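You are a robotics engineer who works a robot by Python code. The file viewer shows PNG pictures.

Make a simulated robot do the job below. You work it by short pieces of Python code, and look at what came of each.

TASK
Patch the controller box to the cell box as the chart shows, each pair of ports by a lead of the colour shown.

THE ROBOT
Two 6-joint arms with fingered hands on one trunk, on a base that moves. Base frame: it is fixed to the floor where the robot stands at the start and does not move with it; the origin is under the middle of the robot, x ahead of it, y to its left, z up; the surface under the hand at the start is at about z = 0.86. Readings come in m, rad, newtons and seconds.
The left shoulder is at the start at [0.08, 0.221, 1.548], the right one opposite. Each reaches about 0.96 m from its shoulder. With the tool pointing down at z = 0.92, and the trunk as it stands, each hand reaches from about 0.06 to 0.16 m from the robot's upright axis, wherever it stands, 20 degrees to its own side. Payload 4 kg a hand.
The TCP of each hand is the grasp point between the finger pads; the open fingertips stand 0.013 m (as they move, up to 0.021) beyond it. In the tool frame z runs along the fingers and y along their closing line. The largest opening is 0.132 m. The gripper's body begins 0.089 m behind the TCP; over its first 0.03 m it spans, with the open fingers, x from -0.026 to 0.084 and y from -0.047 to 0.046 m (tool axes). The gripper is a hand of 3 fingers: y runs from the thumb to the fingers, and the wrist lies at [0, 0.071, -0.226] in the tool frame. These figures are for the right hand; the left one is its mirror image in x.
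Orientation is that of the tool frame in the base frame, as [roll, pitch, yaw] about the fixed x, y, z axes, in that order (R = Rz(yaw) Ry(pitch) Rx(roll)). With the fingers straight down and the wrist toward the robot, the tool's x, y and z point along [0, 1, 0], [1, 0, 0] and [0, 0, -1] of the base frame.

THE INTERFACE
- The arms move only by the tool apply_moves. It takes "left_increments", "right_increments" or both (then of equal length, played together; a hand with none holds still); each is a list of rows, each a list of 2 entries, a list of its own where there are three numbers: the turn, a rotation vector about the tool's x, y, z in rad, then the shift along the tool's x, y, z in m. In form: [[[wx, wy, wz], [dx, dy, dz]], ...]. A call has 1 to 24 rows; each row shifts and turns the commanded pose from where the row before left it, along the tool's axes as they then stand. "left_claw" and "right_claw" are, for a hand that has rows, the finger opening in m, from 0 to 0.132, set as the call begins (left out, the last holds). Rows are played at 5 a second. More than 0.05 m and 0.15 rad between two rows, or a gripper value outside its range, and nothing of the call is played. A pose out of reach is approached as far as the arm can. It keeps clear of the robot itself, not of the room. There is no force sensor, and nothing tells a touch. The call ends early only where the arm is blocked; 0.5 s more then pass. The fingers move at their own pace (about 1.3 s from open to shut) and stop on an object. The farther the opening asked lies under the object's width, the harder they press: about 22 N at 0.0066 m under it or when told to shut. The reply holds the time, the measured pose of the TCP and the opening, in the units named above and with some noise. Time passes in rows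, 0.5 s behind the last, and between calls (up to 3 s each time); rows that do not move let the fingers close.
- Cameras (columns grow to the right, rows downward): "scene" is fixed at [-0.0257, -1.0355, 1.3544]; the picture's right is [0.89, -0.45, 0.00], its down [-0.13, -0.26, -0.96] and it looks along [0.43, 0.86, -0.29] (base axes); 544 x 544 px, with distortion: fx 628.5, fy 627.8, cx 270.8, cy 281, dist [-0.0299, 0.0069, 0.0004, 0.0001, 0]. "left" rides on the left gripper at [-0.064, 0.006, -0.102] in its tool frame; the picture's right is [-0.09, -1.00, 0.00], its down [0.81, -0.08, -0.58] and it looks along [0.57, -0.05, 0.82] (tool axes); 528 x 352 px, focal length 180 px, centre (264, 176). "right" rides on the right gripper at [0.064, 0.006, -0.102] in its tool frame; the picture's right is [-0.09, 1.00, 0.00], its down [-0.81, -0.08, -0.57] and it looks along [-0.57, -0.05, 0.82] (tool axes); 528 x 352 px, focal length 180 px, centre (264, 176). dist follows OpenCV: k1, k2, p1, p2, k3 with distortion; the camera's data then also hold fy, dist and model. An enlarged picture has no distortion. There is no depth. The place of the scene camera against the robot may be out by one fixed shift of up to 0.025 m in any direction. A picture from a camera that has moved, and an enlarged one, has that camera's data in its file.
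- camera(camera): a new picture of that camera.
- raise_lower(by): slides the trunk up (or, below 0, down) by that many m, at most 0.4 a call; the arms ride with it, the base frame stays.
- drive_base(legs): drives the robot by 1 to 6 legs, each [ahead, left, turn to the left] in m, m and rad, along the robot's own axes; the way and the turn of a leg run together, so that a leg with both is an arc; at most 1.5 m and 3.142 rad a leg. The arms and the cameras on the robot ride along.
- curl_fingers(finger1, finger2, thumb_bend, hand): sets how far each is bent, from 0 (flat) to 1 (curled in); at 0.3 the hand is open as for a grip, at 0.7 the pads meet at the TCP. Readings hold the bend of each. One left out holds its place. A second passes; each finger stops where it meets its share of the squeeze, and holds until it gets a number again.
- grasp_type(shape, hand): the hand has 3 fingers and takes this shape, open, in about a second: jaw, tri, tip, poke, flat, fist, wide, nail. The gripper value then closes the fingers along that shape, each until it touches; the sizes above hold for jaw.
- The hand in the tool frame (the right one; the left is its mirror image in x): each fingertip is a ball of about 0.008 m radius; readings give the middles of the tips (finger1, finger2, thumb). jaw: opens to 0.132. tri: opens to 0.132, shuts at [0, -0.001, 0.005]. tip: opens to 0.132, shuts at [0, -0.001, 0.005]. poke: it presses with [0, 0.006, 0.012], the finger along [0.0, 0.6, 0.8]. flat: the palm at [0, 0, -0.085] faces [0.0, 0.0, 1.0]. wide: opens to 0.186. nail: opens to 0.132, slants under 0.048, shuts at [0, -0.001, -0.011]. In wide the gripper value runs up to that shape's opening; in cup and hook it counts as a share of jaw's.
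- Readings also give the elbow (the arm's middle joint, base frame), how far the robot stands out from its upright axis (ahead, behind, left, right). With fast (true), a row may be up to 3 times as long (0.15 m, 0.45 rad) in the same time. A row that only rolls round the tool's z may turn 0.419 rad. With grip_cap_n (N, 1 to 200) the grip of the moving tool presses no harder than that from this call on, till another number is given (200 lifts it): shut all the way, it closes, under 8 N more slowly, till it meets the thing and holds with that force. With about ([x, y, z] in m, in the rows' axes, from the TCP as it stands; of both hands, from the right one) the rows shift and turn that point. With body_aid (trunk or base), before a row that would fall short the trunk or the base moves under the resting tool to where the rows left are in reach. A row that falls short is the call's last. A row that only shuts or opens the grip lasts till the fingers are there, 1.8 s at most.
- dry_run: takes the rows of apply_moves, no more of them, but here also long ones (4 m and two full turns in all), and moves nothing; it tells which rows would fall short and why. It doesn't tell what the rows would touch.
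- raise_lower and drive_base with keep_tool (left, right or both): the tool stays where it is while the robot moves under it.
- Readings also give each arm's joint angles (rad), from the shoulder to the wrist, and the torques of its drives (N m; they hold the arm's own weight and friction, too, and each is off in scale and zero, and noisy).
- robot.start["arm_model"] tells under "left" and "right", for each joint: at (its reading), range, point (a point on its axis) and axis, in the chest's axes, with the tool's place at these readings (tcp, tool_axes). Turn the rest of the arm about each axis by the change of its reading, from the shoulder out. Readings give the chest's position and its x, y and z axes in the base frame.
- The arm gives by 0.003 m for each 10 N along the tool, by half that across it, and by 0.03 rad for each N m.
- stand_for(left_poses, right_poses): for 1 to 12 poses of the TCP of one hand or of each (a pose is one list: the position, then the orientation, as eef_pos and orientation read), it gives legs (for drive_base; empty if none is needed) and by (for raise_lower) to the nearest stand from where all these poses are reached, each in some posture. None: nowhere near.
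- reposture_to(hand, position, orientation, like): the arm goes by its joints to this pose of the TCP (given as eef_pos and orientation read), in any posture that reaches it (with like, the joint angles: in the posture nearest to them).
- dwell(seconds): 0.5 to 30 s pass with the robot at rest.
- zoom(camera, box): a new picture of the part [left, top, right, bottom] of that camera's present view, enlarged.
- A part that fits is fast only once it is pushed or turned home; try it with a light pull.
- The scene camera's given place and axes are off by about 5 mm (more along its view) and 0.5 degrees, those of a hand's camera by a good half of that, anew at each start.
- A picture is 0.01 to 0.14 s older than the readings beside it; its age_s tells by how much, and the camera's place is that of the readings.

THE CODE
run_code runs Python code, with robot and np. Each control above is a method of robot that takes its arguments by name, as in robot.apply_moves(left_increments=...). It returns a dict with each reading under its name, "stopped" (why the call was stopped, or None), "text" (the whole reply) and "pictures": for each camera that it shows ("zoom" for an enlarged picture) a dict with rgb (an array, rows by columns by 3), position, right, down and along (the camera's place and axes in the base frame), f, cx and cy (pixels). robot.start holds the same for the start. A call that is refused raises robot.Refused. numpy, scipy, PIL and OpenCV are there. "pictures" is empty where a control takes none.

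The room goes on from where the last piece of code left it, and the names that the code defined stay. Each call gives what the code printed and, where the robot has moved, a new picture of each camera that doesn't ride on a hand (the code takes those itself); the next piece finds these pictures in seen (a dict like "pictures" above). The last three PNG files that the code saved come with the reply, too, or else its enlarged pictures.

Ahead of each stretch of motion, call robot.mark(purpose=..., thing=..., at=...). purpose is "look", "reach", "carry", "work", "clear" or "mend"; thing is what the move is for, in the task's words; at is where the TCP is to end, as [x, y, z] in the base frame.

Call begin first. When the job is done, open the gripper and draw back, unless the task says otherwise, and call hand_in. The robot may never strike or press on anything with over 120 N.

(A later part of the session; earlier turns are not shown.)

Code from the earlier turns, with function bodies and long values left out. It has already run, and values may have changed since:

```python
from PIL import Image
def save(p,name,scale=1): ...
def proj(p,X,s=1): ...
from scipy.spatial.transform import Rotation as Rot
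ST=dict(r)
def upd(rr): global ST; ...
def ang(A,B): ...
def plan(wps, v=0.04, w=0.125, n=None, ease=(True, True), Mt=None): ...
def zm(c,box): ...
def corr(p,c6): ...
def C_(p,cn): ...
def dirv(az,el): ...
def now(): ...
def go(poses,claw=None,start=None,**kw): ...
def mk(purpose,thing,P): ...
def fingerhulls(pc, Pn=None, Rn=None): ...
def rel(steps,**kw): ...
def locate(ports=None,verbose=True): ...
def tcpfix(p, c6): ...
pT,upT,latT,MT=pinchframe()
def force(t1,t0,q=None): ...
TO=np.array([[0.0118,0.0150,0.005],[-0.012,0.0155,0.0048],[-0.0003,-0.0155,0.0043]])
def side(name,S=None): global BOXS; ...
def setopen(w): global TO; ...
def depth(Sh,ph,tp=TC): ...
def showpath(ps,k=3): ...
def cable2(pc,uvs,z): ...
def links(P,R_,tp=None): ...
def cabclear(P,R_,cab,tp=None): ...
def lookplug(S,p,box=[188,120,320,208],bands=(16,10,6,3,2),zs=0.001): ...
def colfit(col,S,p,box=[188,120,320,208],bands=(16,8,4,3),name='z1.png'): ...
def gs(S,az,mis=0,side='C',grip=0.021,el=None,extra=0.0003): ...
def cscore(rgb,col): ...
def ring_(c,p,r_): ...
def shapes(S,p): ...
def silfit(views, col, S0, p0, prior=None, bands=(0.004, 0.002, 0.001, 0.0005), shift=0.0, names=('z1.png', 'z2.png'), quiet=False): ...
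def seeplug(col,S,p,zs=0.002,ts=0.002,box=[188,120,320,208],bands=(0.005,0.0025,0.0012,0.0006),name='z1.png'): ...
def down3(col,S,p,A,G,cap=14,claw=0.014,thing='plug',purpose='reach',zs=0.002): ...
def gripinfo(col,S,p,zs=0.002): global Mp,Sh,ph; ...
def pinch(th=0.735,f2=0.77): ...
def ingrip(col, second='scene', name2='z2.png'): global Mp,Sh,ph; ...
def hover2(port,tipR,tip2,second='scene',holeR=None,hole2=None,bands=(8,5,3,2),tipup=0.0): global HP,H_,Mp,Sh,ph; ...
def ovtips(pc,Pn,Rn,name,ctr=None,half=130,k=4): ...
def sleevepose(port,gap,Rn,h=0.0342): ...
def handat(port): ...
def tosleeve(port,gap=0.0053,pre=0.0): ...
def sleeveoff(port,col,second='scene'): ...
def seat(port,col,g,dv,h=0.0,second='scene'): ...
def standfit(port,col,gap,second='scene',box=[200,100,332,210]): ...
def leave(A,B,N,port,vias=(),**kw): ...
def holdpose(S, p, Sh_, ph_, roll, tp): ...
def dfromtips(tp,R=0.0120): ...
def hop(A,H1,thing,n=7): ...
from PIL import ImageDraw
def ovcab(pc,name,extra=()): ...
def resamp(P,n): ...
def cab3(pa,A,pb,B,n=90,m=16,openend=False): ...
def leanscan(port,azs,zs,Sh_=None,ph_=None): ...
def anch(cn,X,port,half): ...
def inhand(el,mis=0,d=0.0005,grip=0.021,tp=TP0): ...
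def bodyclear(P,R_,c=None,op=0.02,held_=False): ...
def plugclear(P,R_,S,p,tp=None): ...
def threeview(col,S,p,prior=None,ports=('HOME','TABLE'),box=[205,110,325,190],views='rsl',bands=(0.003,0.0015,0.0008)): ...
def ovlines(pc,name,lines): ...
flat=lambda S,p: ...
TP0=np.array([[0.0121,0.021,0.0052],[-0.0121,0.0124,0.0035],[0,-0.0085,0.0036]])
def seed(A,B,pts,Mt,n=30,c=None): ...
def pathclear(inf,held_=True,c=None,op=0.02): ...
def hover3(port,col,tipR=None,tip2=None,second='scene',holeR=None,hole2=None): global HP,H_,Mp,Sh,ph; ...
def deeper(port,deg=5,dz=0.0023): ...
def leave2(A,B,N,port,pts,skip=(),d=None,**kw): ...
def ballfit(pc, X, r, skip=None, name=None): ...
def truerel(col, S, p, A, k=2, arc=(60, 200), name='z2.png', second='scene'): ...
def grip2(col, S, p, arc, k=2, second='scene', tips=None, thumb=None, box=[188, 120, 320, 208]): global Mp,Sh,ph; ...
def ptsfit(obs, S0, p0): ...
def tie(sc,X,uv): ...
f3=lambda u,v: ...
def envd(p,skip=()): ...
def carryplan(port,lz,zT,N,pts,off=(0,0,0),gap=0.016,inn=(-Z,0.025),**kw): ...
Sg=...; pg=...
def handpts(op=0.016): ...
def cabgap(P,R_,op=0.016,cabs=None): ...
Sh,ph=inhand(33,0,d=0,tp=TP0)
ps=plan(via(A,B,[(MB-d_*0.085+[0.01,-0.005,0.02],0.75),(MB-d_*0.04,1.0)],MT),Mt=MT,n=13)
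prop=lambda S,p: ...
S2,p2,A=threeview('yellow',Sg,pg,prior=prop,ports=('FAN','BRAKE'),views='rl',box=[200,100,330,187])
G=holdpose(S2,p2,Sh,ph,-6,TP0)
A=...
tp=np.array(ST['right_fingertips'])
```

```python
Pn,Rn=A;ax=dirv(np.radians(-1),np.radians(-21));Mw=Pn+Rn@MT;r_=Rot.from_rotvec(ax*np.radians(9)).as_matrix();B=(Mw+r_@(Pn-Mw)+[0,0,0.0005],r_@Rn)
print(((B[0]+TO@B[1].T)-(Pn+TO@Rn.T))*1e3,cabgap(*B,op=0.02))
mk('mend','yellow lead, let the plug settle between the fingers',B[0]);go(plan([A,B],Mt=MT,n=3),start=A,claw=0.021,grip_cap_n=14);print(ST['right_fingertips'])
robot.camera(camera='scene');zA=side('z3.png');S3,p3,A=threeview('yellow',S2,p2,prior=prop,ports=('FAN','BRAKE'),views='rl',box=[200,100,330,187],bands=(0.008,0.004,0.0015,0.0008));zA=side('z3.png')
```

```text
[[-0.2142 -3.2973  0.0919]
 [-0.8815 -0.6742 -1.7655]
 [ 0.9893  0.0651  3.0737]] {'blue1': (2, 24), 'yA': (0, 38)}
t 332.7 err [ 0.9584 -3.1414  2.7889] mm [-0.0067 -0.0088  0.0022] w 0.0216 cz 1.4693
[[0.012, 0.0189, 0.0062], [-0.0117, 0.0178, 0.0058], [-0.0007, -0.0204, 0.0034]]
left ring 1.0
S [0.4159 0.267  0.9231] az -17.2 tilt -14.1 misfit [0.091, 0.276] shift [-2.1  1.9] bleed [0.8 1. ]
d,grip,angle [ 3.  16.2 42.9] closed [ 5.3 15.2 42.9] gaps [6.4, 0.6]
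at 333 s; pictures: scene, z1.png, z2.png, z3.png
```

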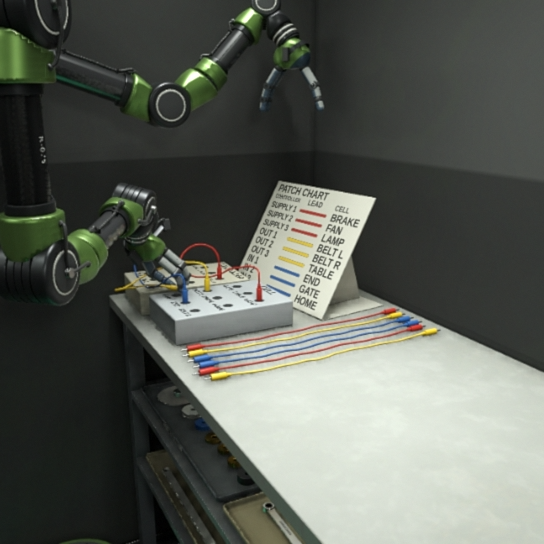

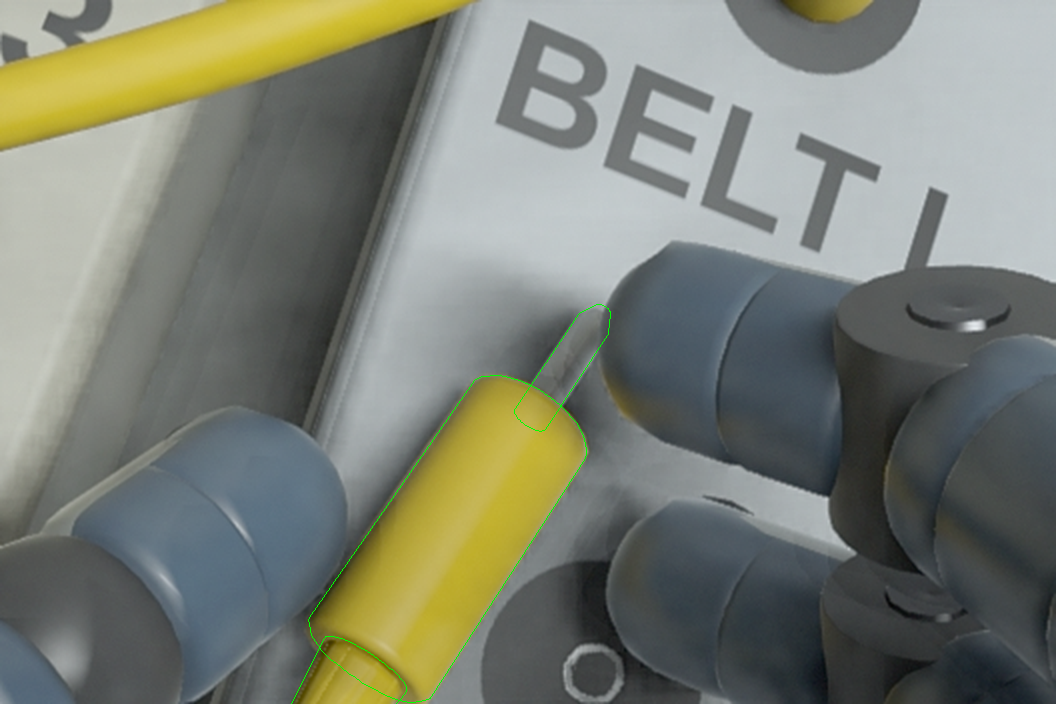

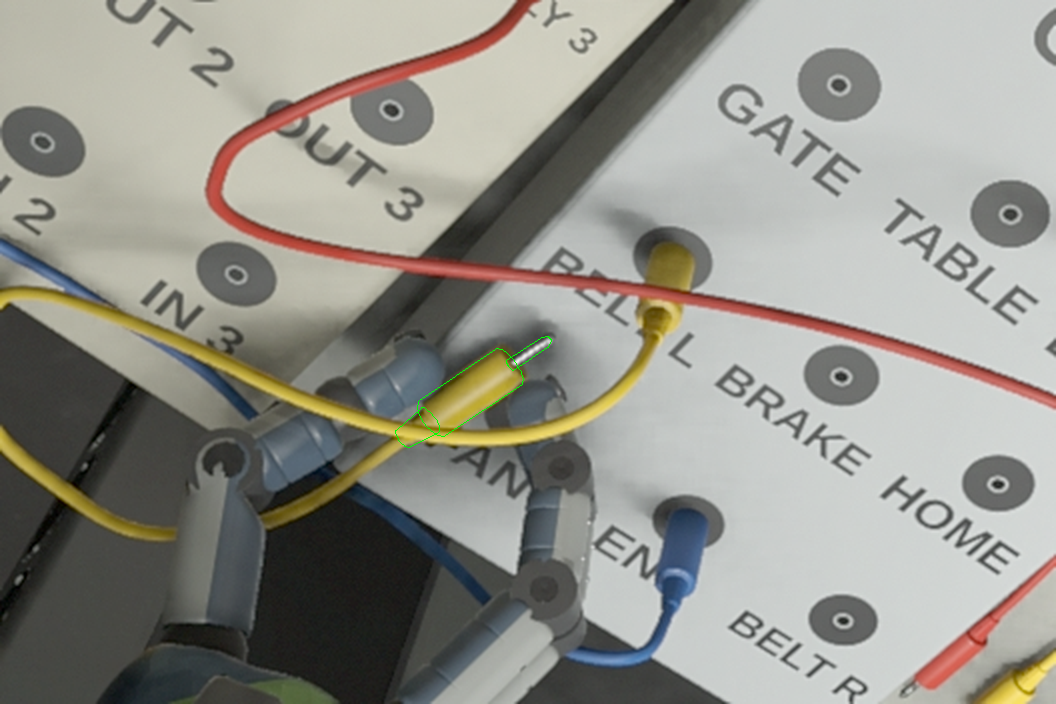

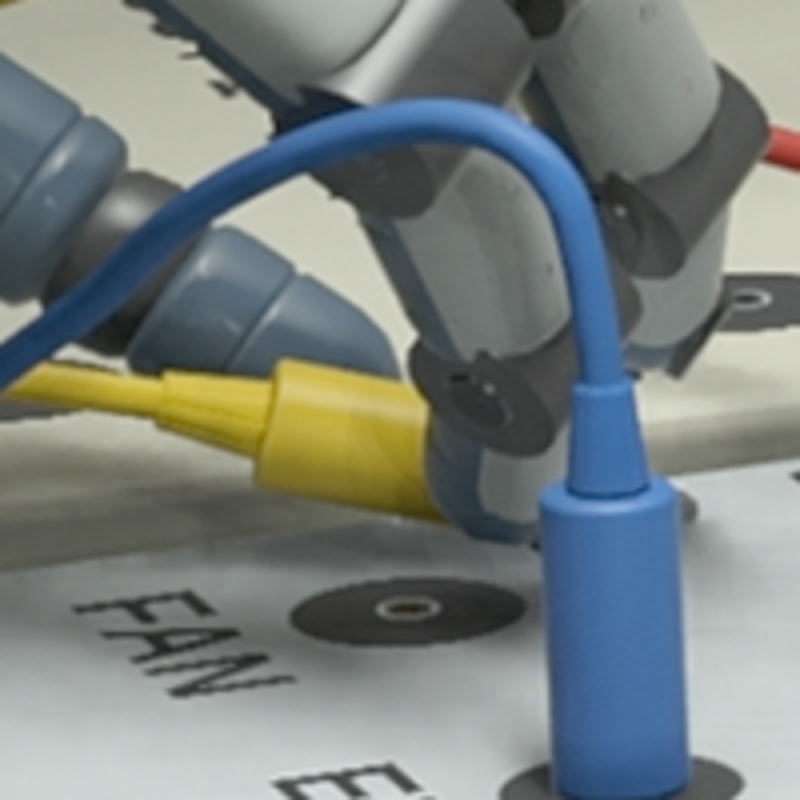

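```python
rim=lambda S,p:[(S[2]-0.9182-0.006*np.sqrt(1-p[2]**2))/0.0002]
c6,zw=locate();z_=zm('right',[195,125,325,212]);rc=corr(C_(z_,'right'),c6);Pn,Rn=tcpfix(z_,c6);A=(Pn,Rn);sc=anch('scene',S3-p3*0.015,'FAN',45.5);save({'rgb':sc['rgb']},'z3.png',2)
lc=anch('left',S3,'BRAKE',44)
S3,p3=silfit([(rc,fingerhulls(rc,Pn,Rn)),(lc,fingerhulls(lc,Pn,Rn)),(sc,fingerhulls(sc,Pn,Rn))],'yellow',S3+[0,0,0.001],p3,prior=rim,bands=(0.002,0.0012,0.0006),shift=0.0003,names=('z1.png','z2.png','z3.png'));print('grip zone',S3-p3*0.021-[0,0,0.9182])
for el,roll in((28,6),(28,10),(33,8)):
    a,b=inhand(el,0,d=0.0006,tp=TP0);G=holdpose(S3,p3,a,b,roll,TP0);setopen(0.018);print(el,roll,bodyclear(*G)[:2],cabgap(*G),np.round((G[0]+TP0@G[1].T)[1:]-[0,0,0.9182],4).tolist(),np.round((G[0]+TO@G[1].T)[1:]-[0,0,0.9182],4).tolist())
```

```text
ports ['FAN', 'BELT L', 'BRAKE', 'HOME', 'TABLE', 'IN 3', 'OUT 3'] [ 0.0012 -0.001   0.0026 -0.0004 -0.0004  0.0015] res 0.8
scene ring 1.0
left ring 1.0
S [0.4158 0.2671 0.9241] az -17.4 tilt -14.5 misfit [0.096, 0.274, 0.104] shift [-1.6  1.3  0.1 -0.3] bleed [0.3 1.  0.2]
grip zone [0.3964 0.2732 0.0112]
28 6 ([-1.08, -0.12, 0.0, 1.84, -0.3, -0.96, 2.29], 0.71) {'blue1': (-7, 23), 'yA': (-12, 40)} [[0.3929, 0.2626, 0.0106], [0.4007, 0.2853, 0.0131]] [[0.3941, 0.2573, 0.0113], [0.4007, 0.294, 0.0098]]
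28 10 ([-1.08, -0.15, 0.0, 1.85, -0.32, -0.89, 2.35], 0.66) {'blue1': (-7, 24), 'yA': (-11, 40)} [[0.3928, 0.2627, 0.0099], [0.4009, 0.2851, 0.014]] [[0.3938, 0.2573, 0.0102], [0.4011, 0.294, 0.0113]]
33 8 ([-1.03, -0.13, 0.0, 1.87, -0.17, -0.96, 2.25], 0.69) {'blue1': (-8, 24), 'yA': (-10, 40)} [[0.3928, 0.2627, 0.0103], [0.4008, 0.2852, 0.0135]] [[0.3941, 0.2573, 0.0105], [0.4006, 0.2941, 0.0108]]
at 333 s; pictures: z1.png, z2.png, z3.png
```

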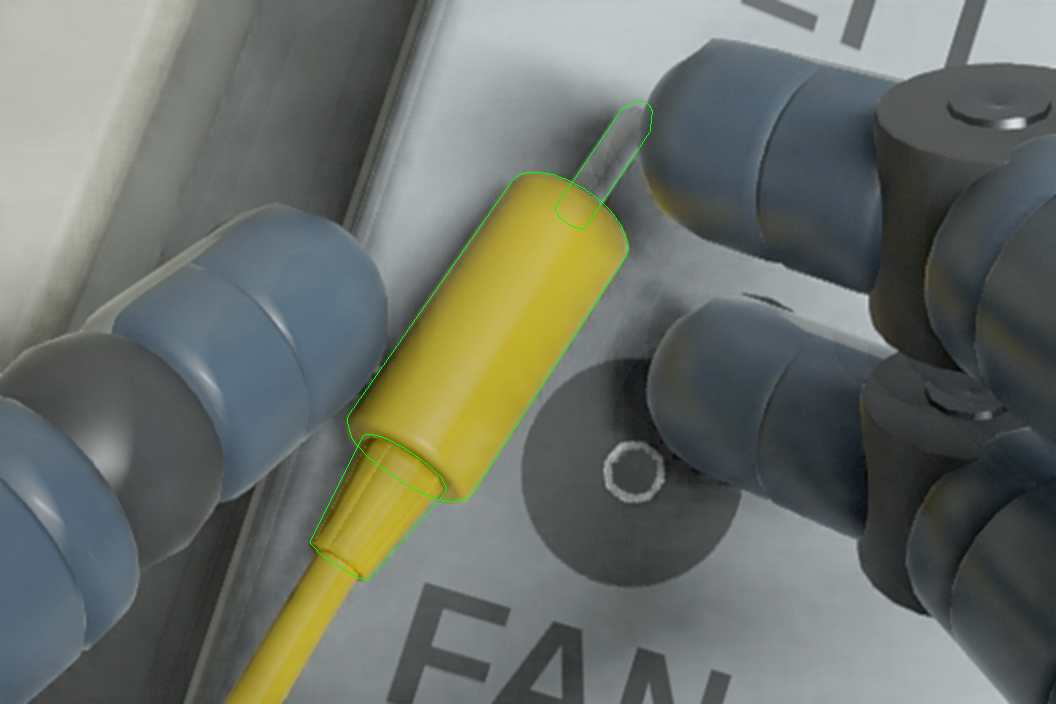

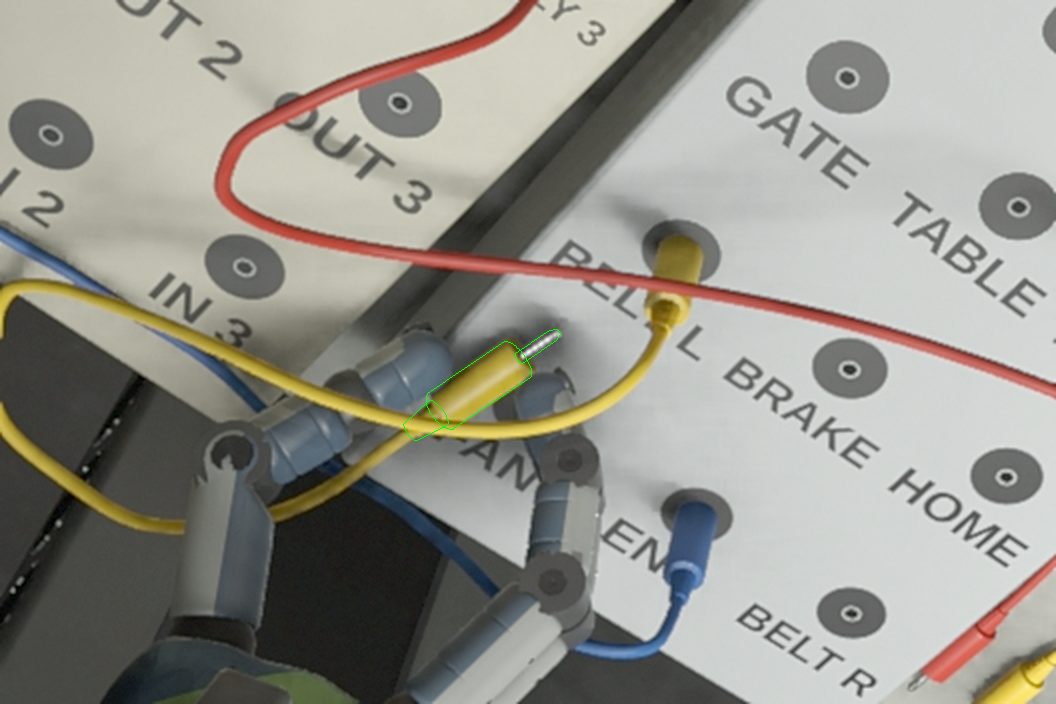

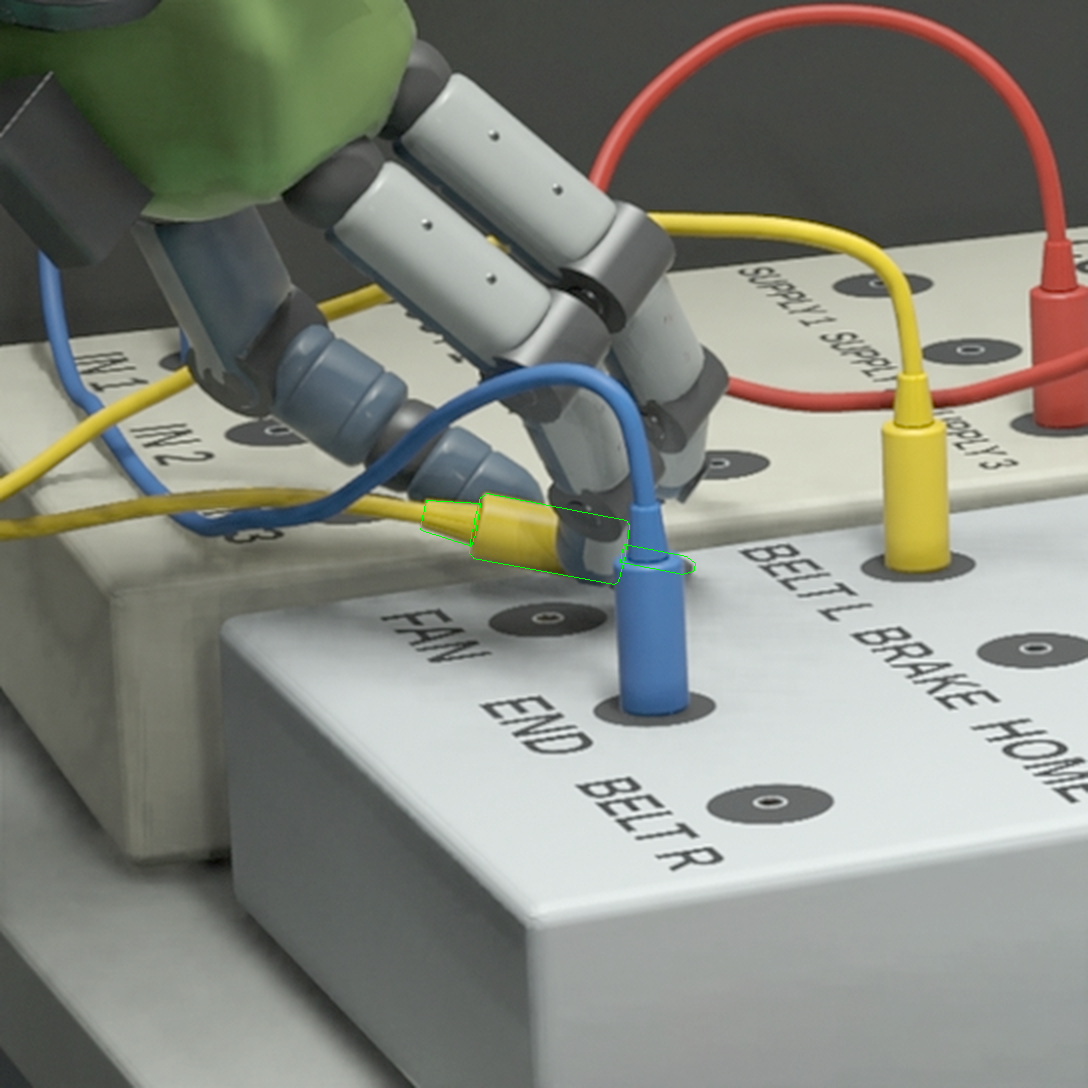

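```python
print('now',cabgap(*A,op=0.021),np.round(depth(Rn.T@(S3-Pn),Rn.T@p3,TP0),1))
for el in(36,42):
  for roll in(0,4):
    for mis in(0,7):
        a,b=inhand(el,mis,d=0.0006,tp=TP0);G=holdpose(S3,p3,a,b,roll,TP0);print(el,roll,mis,cabgap(*G,op=0.018),np.round((G[0]+TP0@G[1].T)[1:,1:]-[0,0.9182],4).tolist(),np.round((G[0]+TO@G[1].T)[1:,1:]-[0,0.9182],4).tolist(),'turn %.0f'%np.degrees(ang(G[1],Rn)))
```

```text
now {'blue1': (0, 26), 'yA': (2, 38)} [ 4.2 14.7 42.6]
36 0 0 {'blue1': (-1, 23), 'yA': (-11, 40)} [[0.2625, 0.0118], [0.2856, 0.0118]] [[0.2573, 0.0125], [0.2941, 0.0081]] turn 16
36 0 7 {'blue1': (-2, 24), 'yA': (-6, 40)} [[0.2622, 0.0114], [0.2859, 0.0122]] [[0.2571, 0.012], [0.2944, 0.0088]] turn 10
36 4 0 {'blue1': (-4, 24), 'yA': (-10, 40)} [[0.2626, 0.011], [0.2854, 0.0126]] [[0.2573, 0.0114], [0.2942, 0.0096]] turn 17
36 4 7 {'blue1': (-6, 24), 'yA': (-6, 38)} [[0.2623, 0.0107], [0.2858, 0.013]] [[0.2571, 0.011], [0.2945, 0.0102]] turn 11
42 0 0 {'blue1': (0, 24), 'yA': (-9, 40)} [[0.2625, 0.0118], [0.2856, 0.0118]] [[0.2573, 0.0122], [0.2942, 0.0085]] turn 16
42 0 7 {'blue1': (0, 24), 'yA': (-7, 38)} [[0.2622, 0.0114], [0.2859, 0.0122]] [[0.2571, 0.0117], [0.2944, 0.0091]] turn 9
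42 4 0 {'blue1': (-3, 24), 'yA': (-10, 38)} [[0.2626, 0.011], [0.2854, 0.0126]] [[0.2573, 0.0111], [0.2943, 0.0099]] turn 16
42 4 7 {'blue1': (-3, 24), 'yA': (-6, 38)} [[0.2623, 0.0107], [0.2858, 0.013]] [[0.2571, 0.0107], [0.2945, 0.0105]] turn 10
at 333 s; pictures: none, as the robot has not moved
```

```python
Sh,ph=inhand(38,4,d=0.0006,tp=TP0);Mp=Sh-ph*0.021;G=holdpose(S3,p3,Sh,ph,1.5,TP0);setopen(0.021);ps=plan([A,G],Mt=MT,n=4);print([plugclear(*p_,S3,p3) for p_ in ps])
mk('mend','yellow lead, pick up the dropped plug',G[0]);go(ps,start=A)
def fit3(col,S,p,prior,ports,box=[195,115,325,202]):
    c6,zw=locate(verbose=False);z_=zm('right',box);rc=corr(C_(z_,'right'),c6);Pn,Rn=tcpfix(z_,c6);sc=anch('scene',S-p*0.015,ports,45.5)
    S2,p2=silfit([(rc,fingerhulls(rc,Pn,Rn)),(sc,fingerhulls(sc,Pn,Rn))],col,S,p,prior=prior,bands=(0.003,0.0012,0.0006),shift=0.0003,names=('z1.png','z2.png'));tp=np.array(ST['right_fingertips'])
    im=Image.open('z2.png');d=ImageDraw.Draw(im)
    for t_,r_ in zip(tp[1:],(0.0077,0.0092)):
        X=Pn+Rn@t_;u,v=proj(sc,X,2);R_=r_*2*sc['f']/((X-sc['position'])@sc['along']);d.ellipse([u-R_,v-R_,u+R_,v+R_],outline=(255,0,255))
    im.crop((344,344,744,744)).resize((800,800),Image.BICUBIC).save('z2.png')
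    print('d,grip,angle',np.round(depth(Rn.T@(S2-Pn),Rn.T@p2,tp),1),'closed',np.round(depth(Rn.T@(S2-Pn),Rn.T@p2,TP0),1),'gaps',plugclear(Pn,Rn,S2,p2,tp),'tips over box',np.round((Pn+tp@Rn.T)[1:,2]*1e3-918.2,1));return S2,p2,(Pn,Rn)
S4,p4,A=fit3('yellow',S3,p3,rim,'FAN')
```

```text
[[7.2, 1.3], [5.6, 3.7], [4.0, 6.1], [3.2, 7.1]]
t 334.2 err [-1.5732  0.6001  2.469 ] mm [ 0.0042 -0.0017  0.0026] w 0.0215 cz 1.4693
scene ring 0.99
S [0.4141 0.2669 0.9241] az -16.9 tilt -12.8 misfit [0.114, 0.101] shift [-0.3 -0.1] bleed [ 0.4 -0. ]
d,grip,angle [ 0.6 20.5 39.9] closed [ 1.9 20.  39.9] gaps [0.9, 8.7] tips over box [11.5  9.5]
at 334 s; pictures: scene, z1.png, z2.png
```

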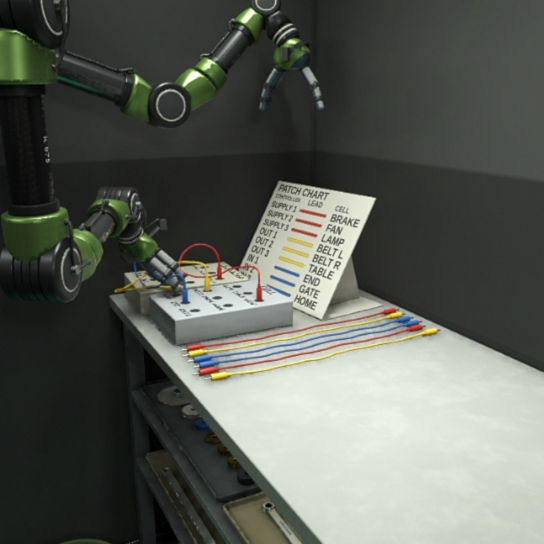

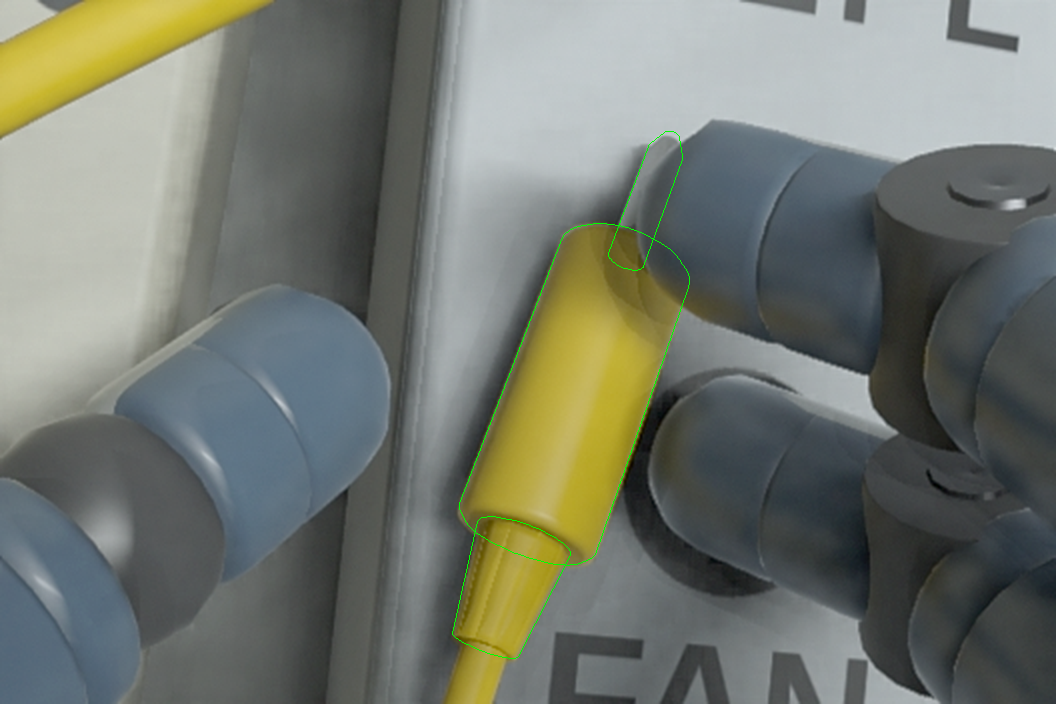

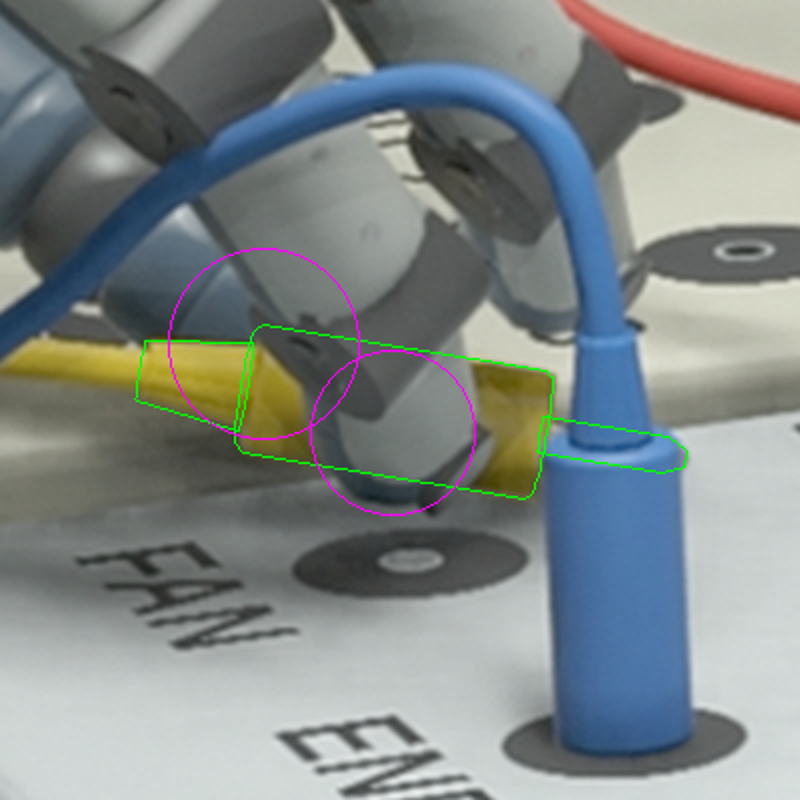

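```python
t0=ST['right_joint torques'];rel([[-0.0008,0.0008,-0.0023]]);print(force(ST['right_joint torques'],t0))
S5,p5_,A=fit3('yellow',S4,p4,rim,'FAN')
```

```text
t 334.8 None moved [-1.0845 -0.7517 -2.9879] asked [-0.8  0.8 -2.3] [[0.012, 0.0189, 0.0062], [-0.0118, 0.0194, 0.0052], [-0.0007, -0.0204, 0.0034]] [0.63, 0.64, 0.64] [0.96, 6.16, -1.17, 7.56, -0.12, 0.75, 0.09]
[-0.4083 -0.0599 -0.1666]
scene ring 0.86
S [0.4139 0.2667 0.9241] az -17.4 tilt -15.2 misfit [0.144, 0.104] shift [-0.2  0. ] bleed [ 0.6 -0.2]
d,grip,angle [-2.7 20.6 37.6] closed [-1.8 20.2 37.6] gaps [2.1, 9.3] tips over box [9.6 6.7]
at 335 s; pictures: scene, z1.png, z2.png
```

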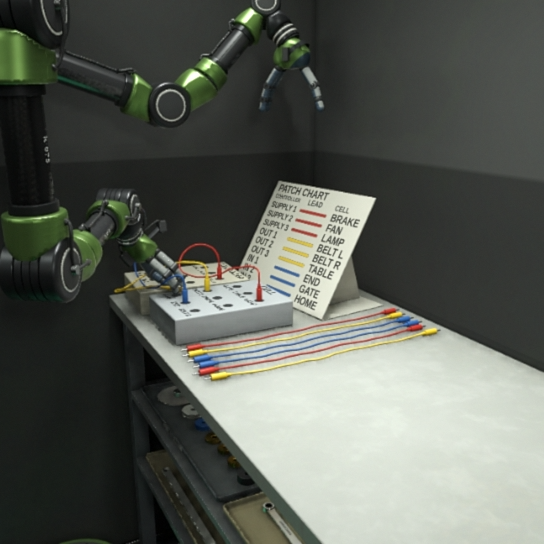

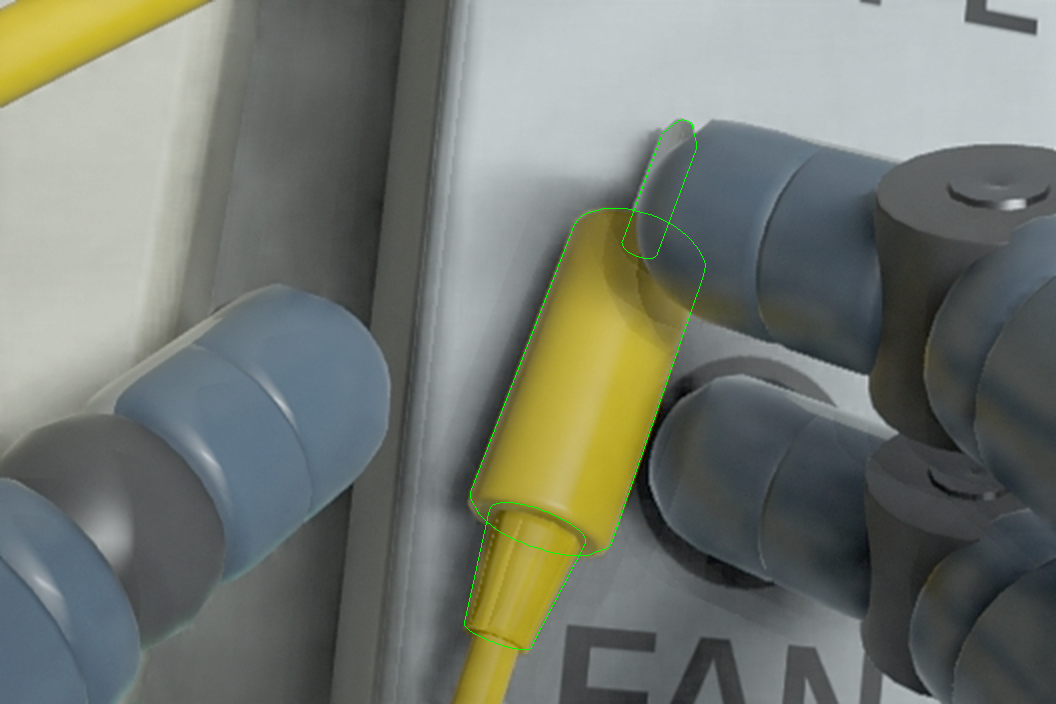

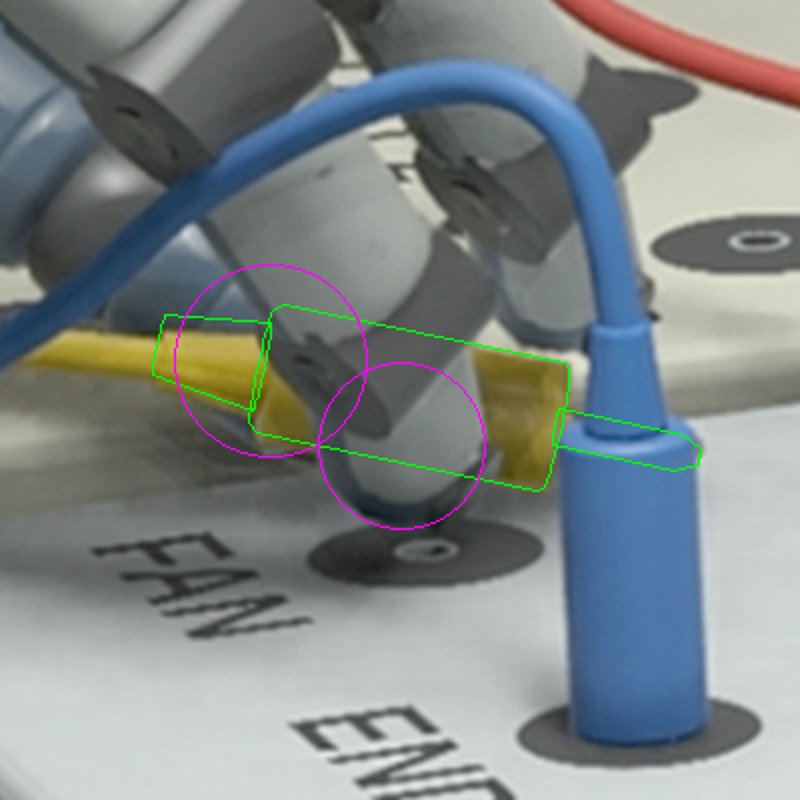

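```python
pinch(th=0.715,f2=0.715);robot.camera(camera='scene');tp=np.array(ST['right_fingertips']);print(tp.tolist(),'tip distance %.1f'%(np.linalg.norm(tp[1]-tp[2])*1e3))
S6,p6,A=fit3('yellow',S4+[0,0.001,0],p4,lambda S,p:[(S[2]-0.9243)/0.001],'FAN')
```

```text
t 336.2 [0.62, 0.62, 0.76]
[[0.0122, 0.0204, 0.0048], [-0.0124, 0.0197, 0.0075], [-0.0003, -0.0015, -0.0002]] tip distance 25.6
scene ring 0.9
S [0.4145 0.2694 0.9244] az -9.2 tilt -15.3 misfit [0.139, 0.159] shift [-0.  -0.1] bleed [ 0.  -0.2]
d,grip,angle [ 3.1 18.4 37. ] closed [-0.4 20.  37. ] gaps [3.9, -6.7] tips over box [ 9.3 16.4]
at 337 s; pictures: scene, z1.png, z2.png
```

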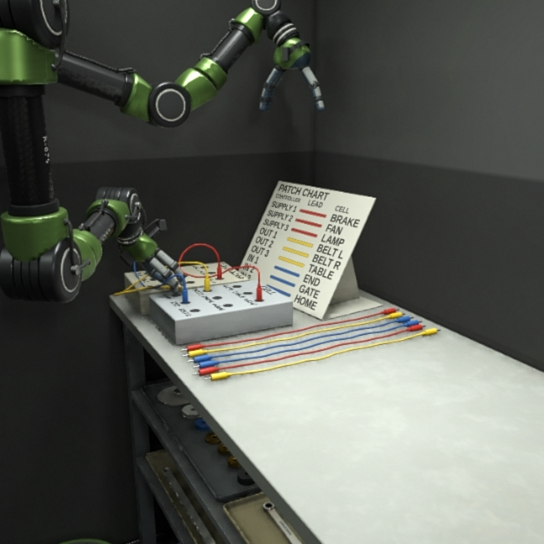

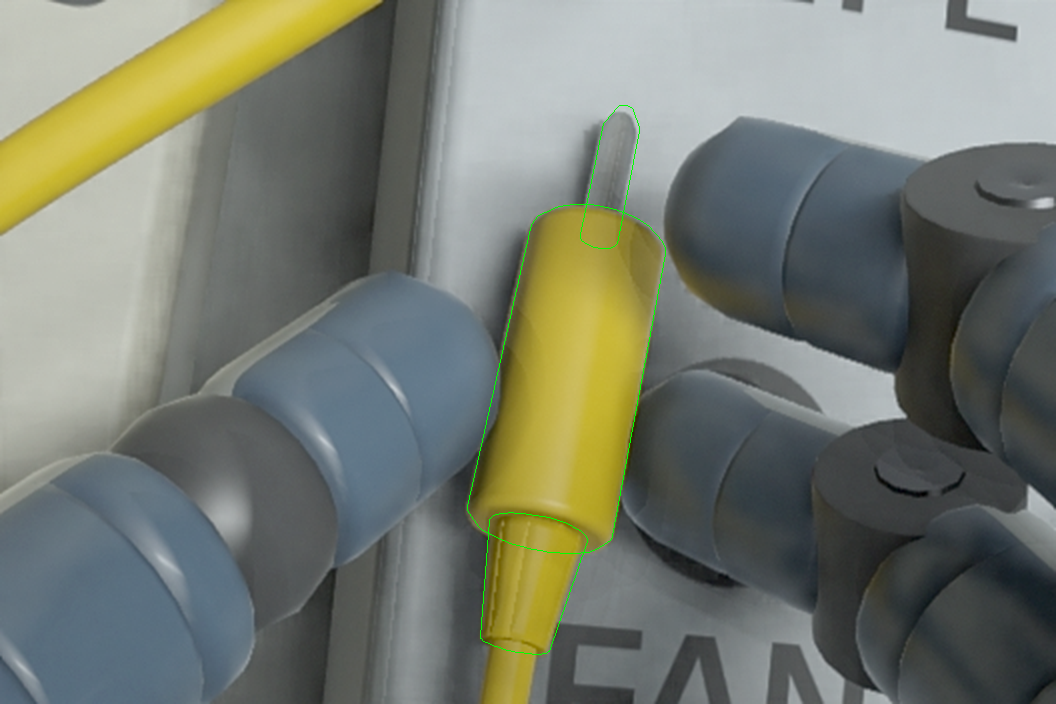

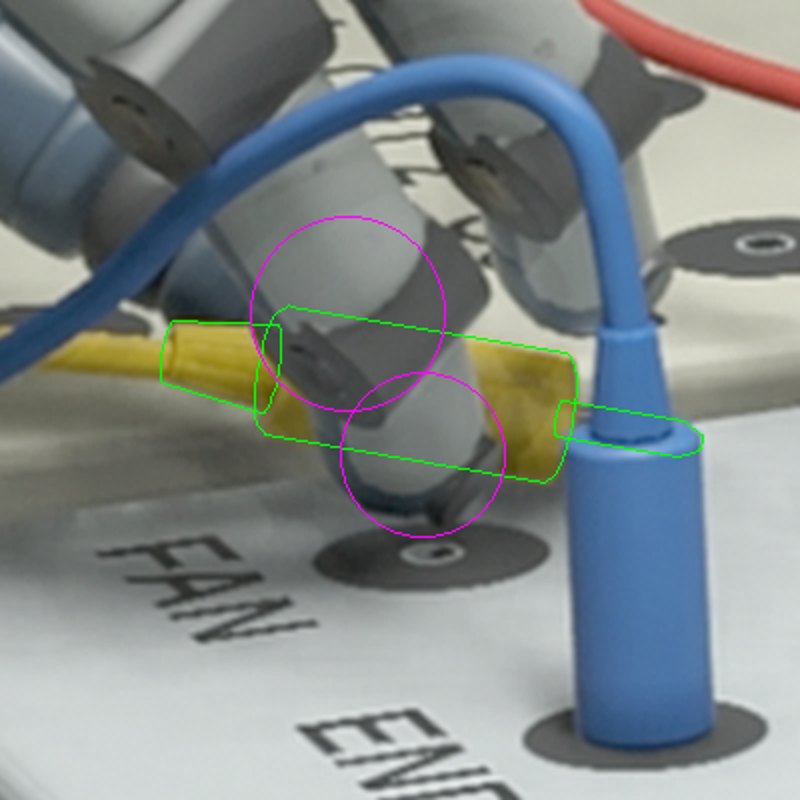

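```python
r=robot.camera(camera='right');print([k for k in r if k!='pictures'],r['text'][:300])
r=upd(robot.dwell(seconds=0.5));print(r['right_fingertips'],r['right_bend'],r['right_gripper_width'],force(r['right_joint torques'],t0));print(r['text'])
save(zm('right',[195,115,325,202]),'z1.png',2)
```

```text
['stopped', 'text', 'taken'] taken
[[0.0122, 0.0204, 0.0048], [-0.0118, 0.0161, 0.0074], [-0.0001, -0.0068, 0.0029]] [0.62, 0.64, 0.7] 0.014 [ 0.9841 -0.6025 -4.7002]
time: 338.0
left_eef_pos: [0.7388, 0.3516, 1.3253]
left_orientation: [-3.139, -0.006, -2.498]
left_gripper_width: 0.1318
left_shape: jaw
left_bend: [0.3, 0.3, 0.3]
left_fingertips: [[-0.0117, 0.0736, 0.0055], [0.0117, 0.0742, 0.0055], [-0.0005, -0.0754, 0.0039]]
left_joint angles: [0.026, 1.094, 0.0, 1.285, 0.585, -1.869, 2.51]
left_joint torques: [-0.11, 25.09, -1.62, 6.39, 0.5, 0.41, -0.11]
left_elbow: [0.4325, 0.3984, 1.3325]
right_eef_pos: [0.3965, 0.2794, 0.9367]
right_orientation: [2.818, -0.585, 0.368]
right_gripper_width: 0.014
right_shape: fingers
right_bend: [0.62, 0.64, 0.7]
right_fingertips: [[0.0122, 0.0204, 0.0048], [-0.0118, 0.0161, 0.0074], [-0.0001, -0.0068, 0.0029]]
right_joint angles: [-0.986, -0.091, 0.0, 1.897, -0.002, -1.124, 2.075]
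right_joint torques: [1.87, 4.81, -1.15, 5.59, -0.03, 0.31, 0.23]
right_elbow: [0.0838, -0.0467, 1.0914]
trunk travel left (down, up): [-0.722, 0.118]
robot x, y, heading: [-0.001, 0.1717, 0.005]
stands out: [0.813, 0.29, 0.296, 0.319]
chest position: [0.0029, 0.1696, 1.4696]
chest axes: [[1.0, 0.0013, -0.0021], [-0.0013, 1.0, -0.0006], [0.0021, 0.0006, 1.0]]
at 338 s; pictures: scene, z1.png
```

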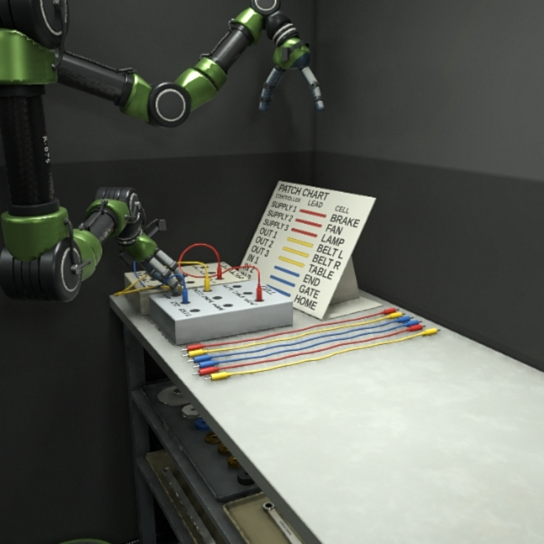

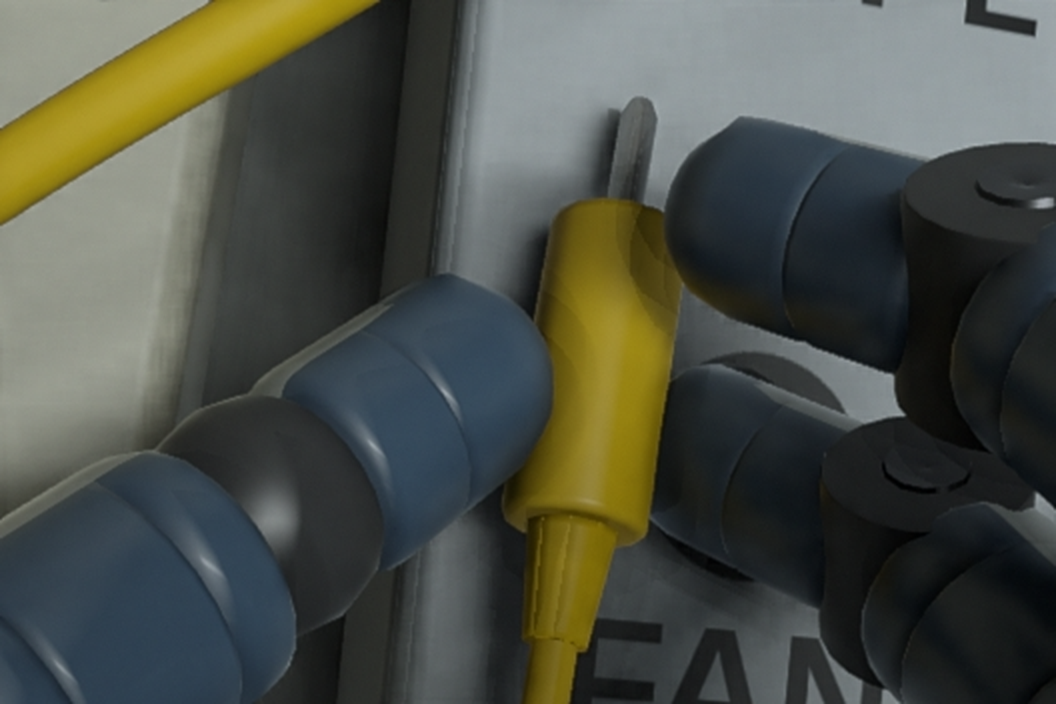

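```python
mk('mend','yellow lead, pick up the dropped plug',now()[0]+[0,0,0.004]);rel([[0,0,0.002],[0,0,0.002],[0,0,0]]);print(force(ST['right_joint torques'],t0));tp=np.array(ST['right_fingertips']);print('tip distance %.1f'%(np.linalg.norm(tp[1]-tp[2])*1e3))
S7,p7,A=fit3('yellow',S6+[0,0,0.002],p6,lambda S,p:[(S[2]-0.927)/0.004],'FAN')
```

```text
t 339.3 None moved [ 2.2485 -0.8813  1.6705] asked [0. 0. 4.] [[0.0122, 0.0204, 0.0048], [-0.012, 0.0171, 0.0076], [-0.0001, -0.0068, 0.0029]] [0.62, 0.64, 0.7] [1.35, 6.85, -1.27, 7.86, -0.15, 0.76, -0.04]
[-0.0228 -0.078   0.41  ]
tip distance 27.1
scene ring 0.92
S [0.4153 0.2706 0.9261] az -5.9 tilt -17.2 misfit [0.133, 0.128] shift [0.3 1.5] bleed [-0.6 -0.1]
d,grip,angle [-0.9 18.7 35.4] closed [-1.3 20.7 35.4] gaps [0.8, -2.5] tips over box [10.4 14.4]
at 340 s; pictures: scene, z1.png, z2.png
```

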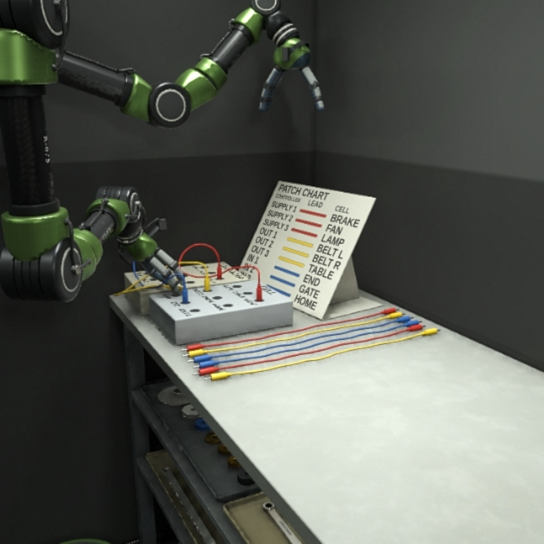

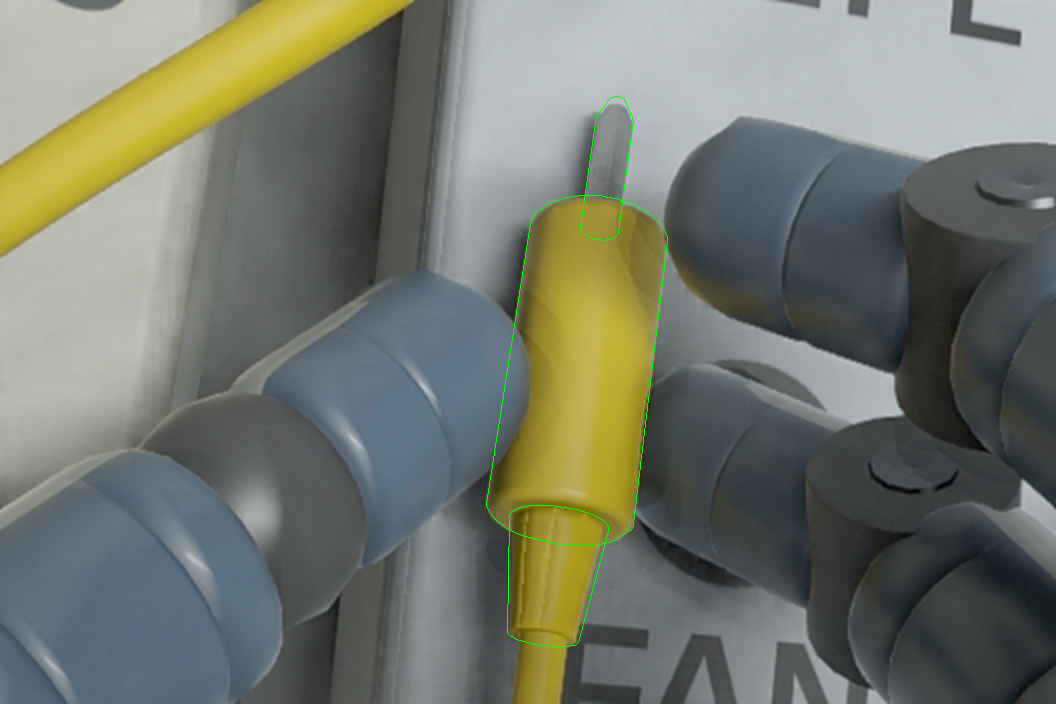

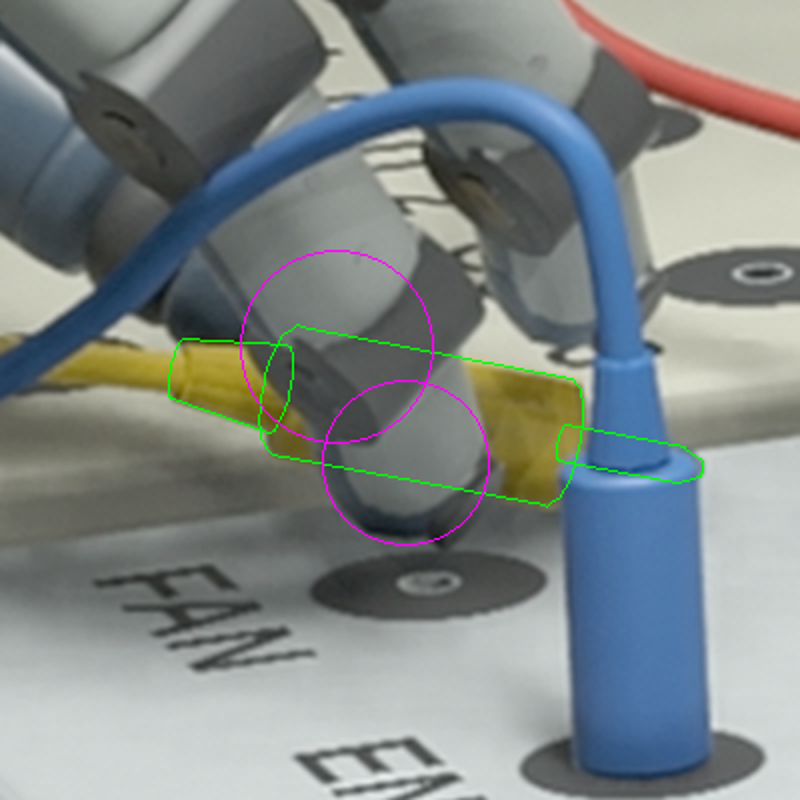

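```python
r=upd(robot.curl_fingers(finger2=0.72,hand='right'));print(r['right_fingertips'],r['right_bend']);robot.camera(camera='scene')
r=upd(robot.dwell(seconds=0.5));print(r['right_fingertips'],r['right_bend']);tp=np.array(ST['right_fingertips']);print('tip distance %.1f'%(np.linalg.norm(tp[1]-tp[2])*1e3))
S8,p8,A=fit3('yellow',S7,p7,lambda S,p:[(S[2]-0.927)/0.004],'FAN')
```

```text
[[0.0122, 0.0204, 0.0048], [-0.0125, 0.0116, 0.0064], [-0.0004, -0.0111, 0.003]] [0.62, 0.68, 0.67]
[[0.0122, 0.0204, 0.0048], [-0.0125, 0.0116, 0.0064], [-0.0004, -0.0111, 0.003]] [0.62, 0.68, 0.67]
tip distance 25.9
scene ring 0.96
S [0.414  0.2745 0.9264] az -5.6 tilt -15.8 misfit [0.132, 0.068] shift [0.3 1.3] bleed [-0.6  0. ]
d,grip,angle [-2.1 18.5 36.8] closed [-0.5 18.9 36.8] gaps [-0.3, -2.3] tips over box [ 9.5 12.9]
at 341 s; pictures: scene, z1.png, z2.png
```

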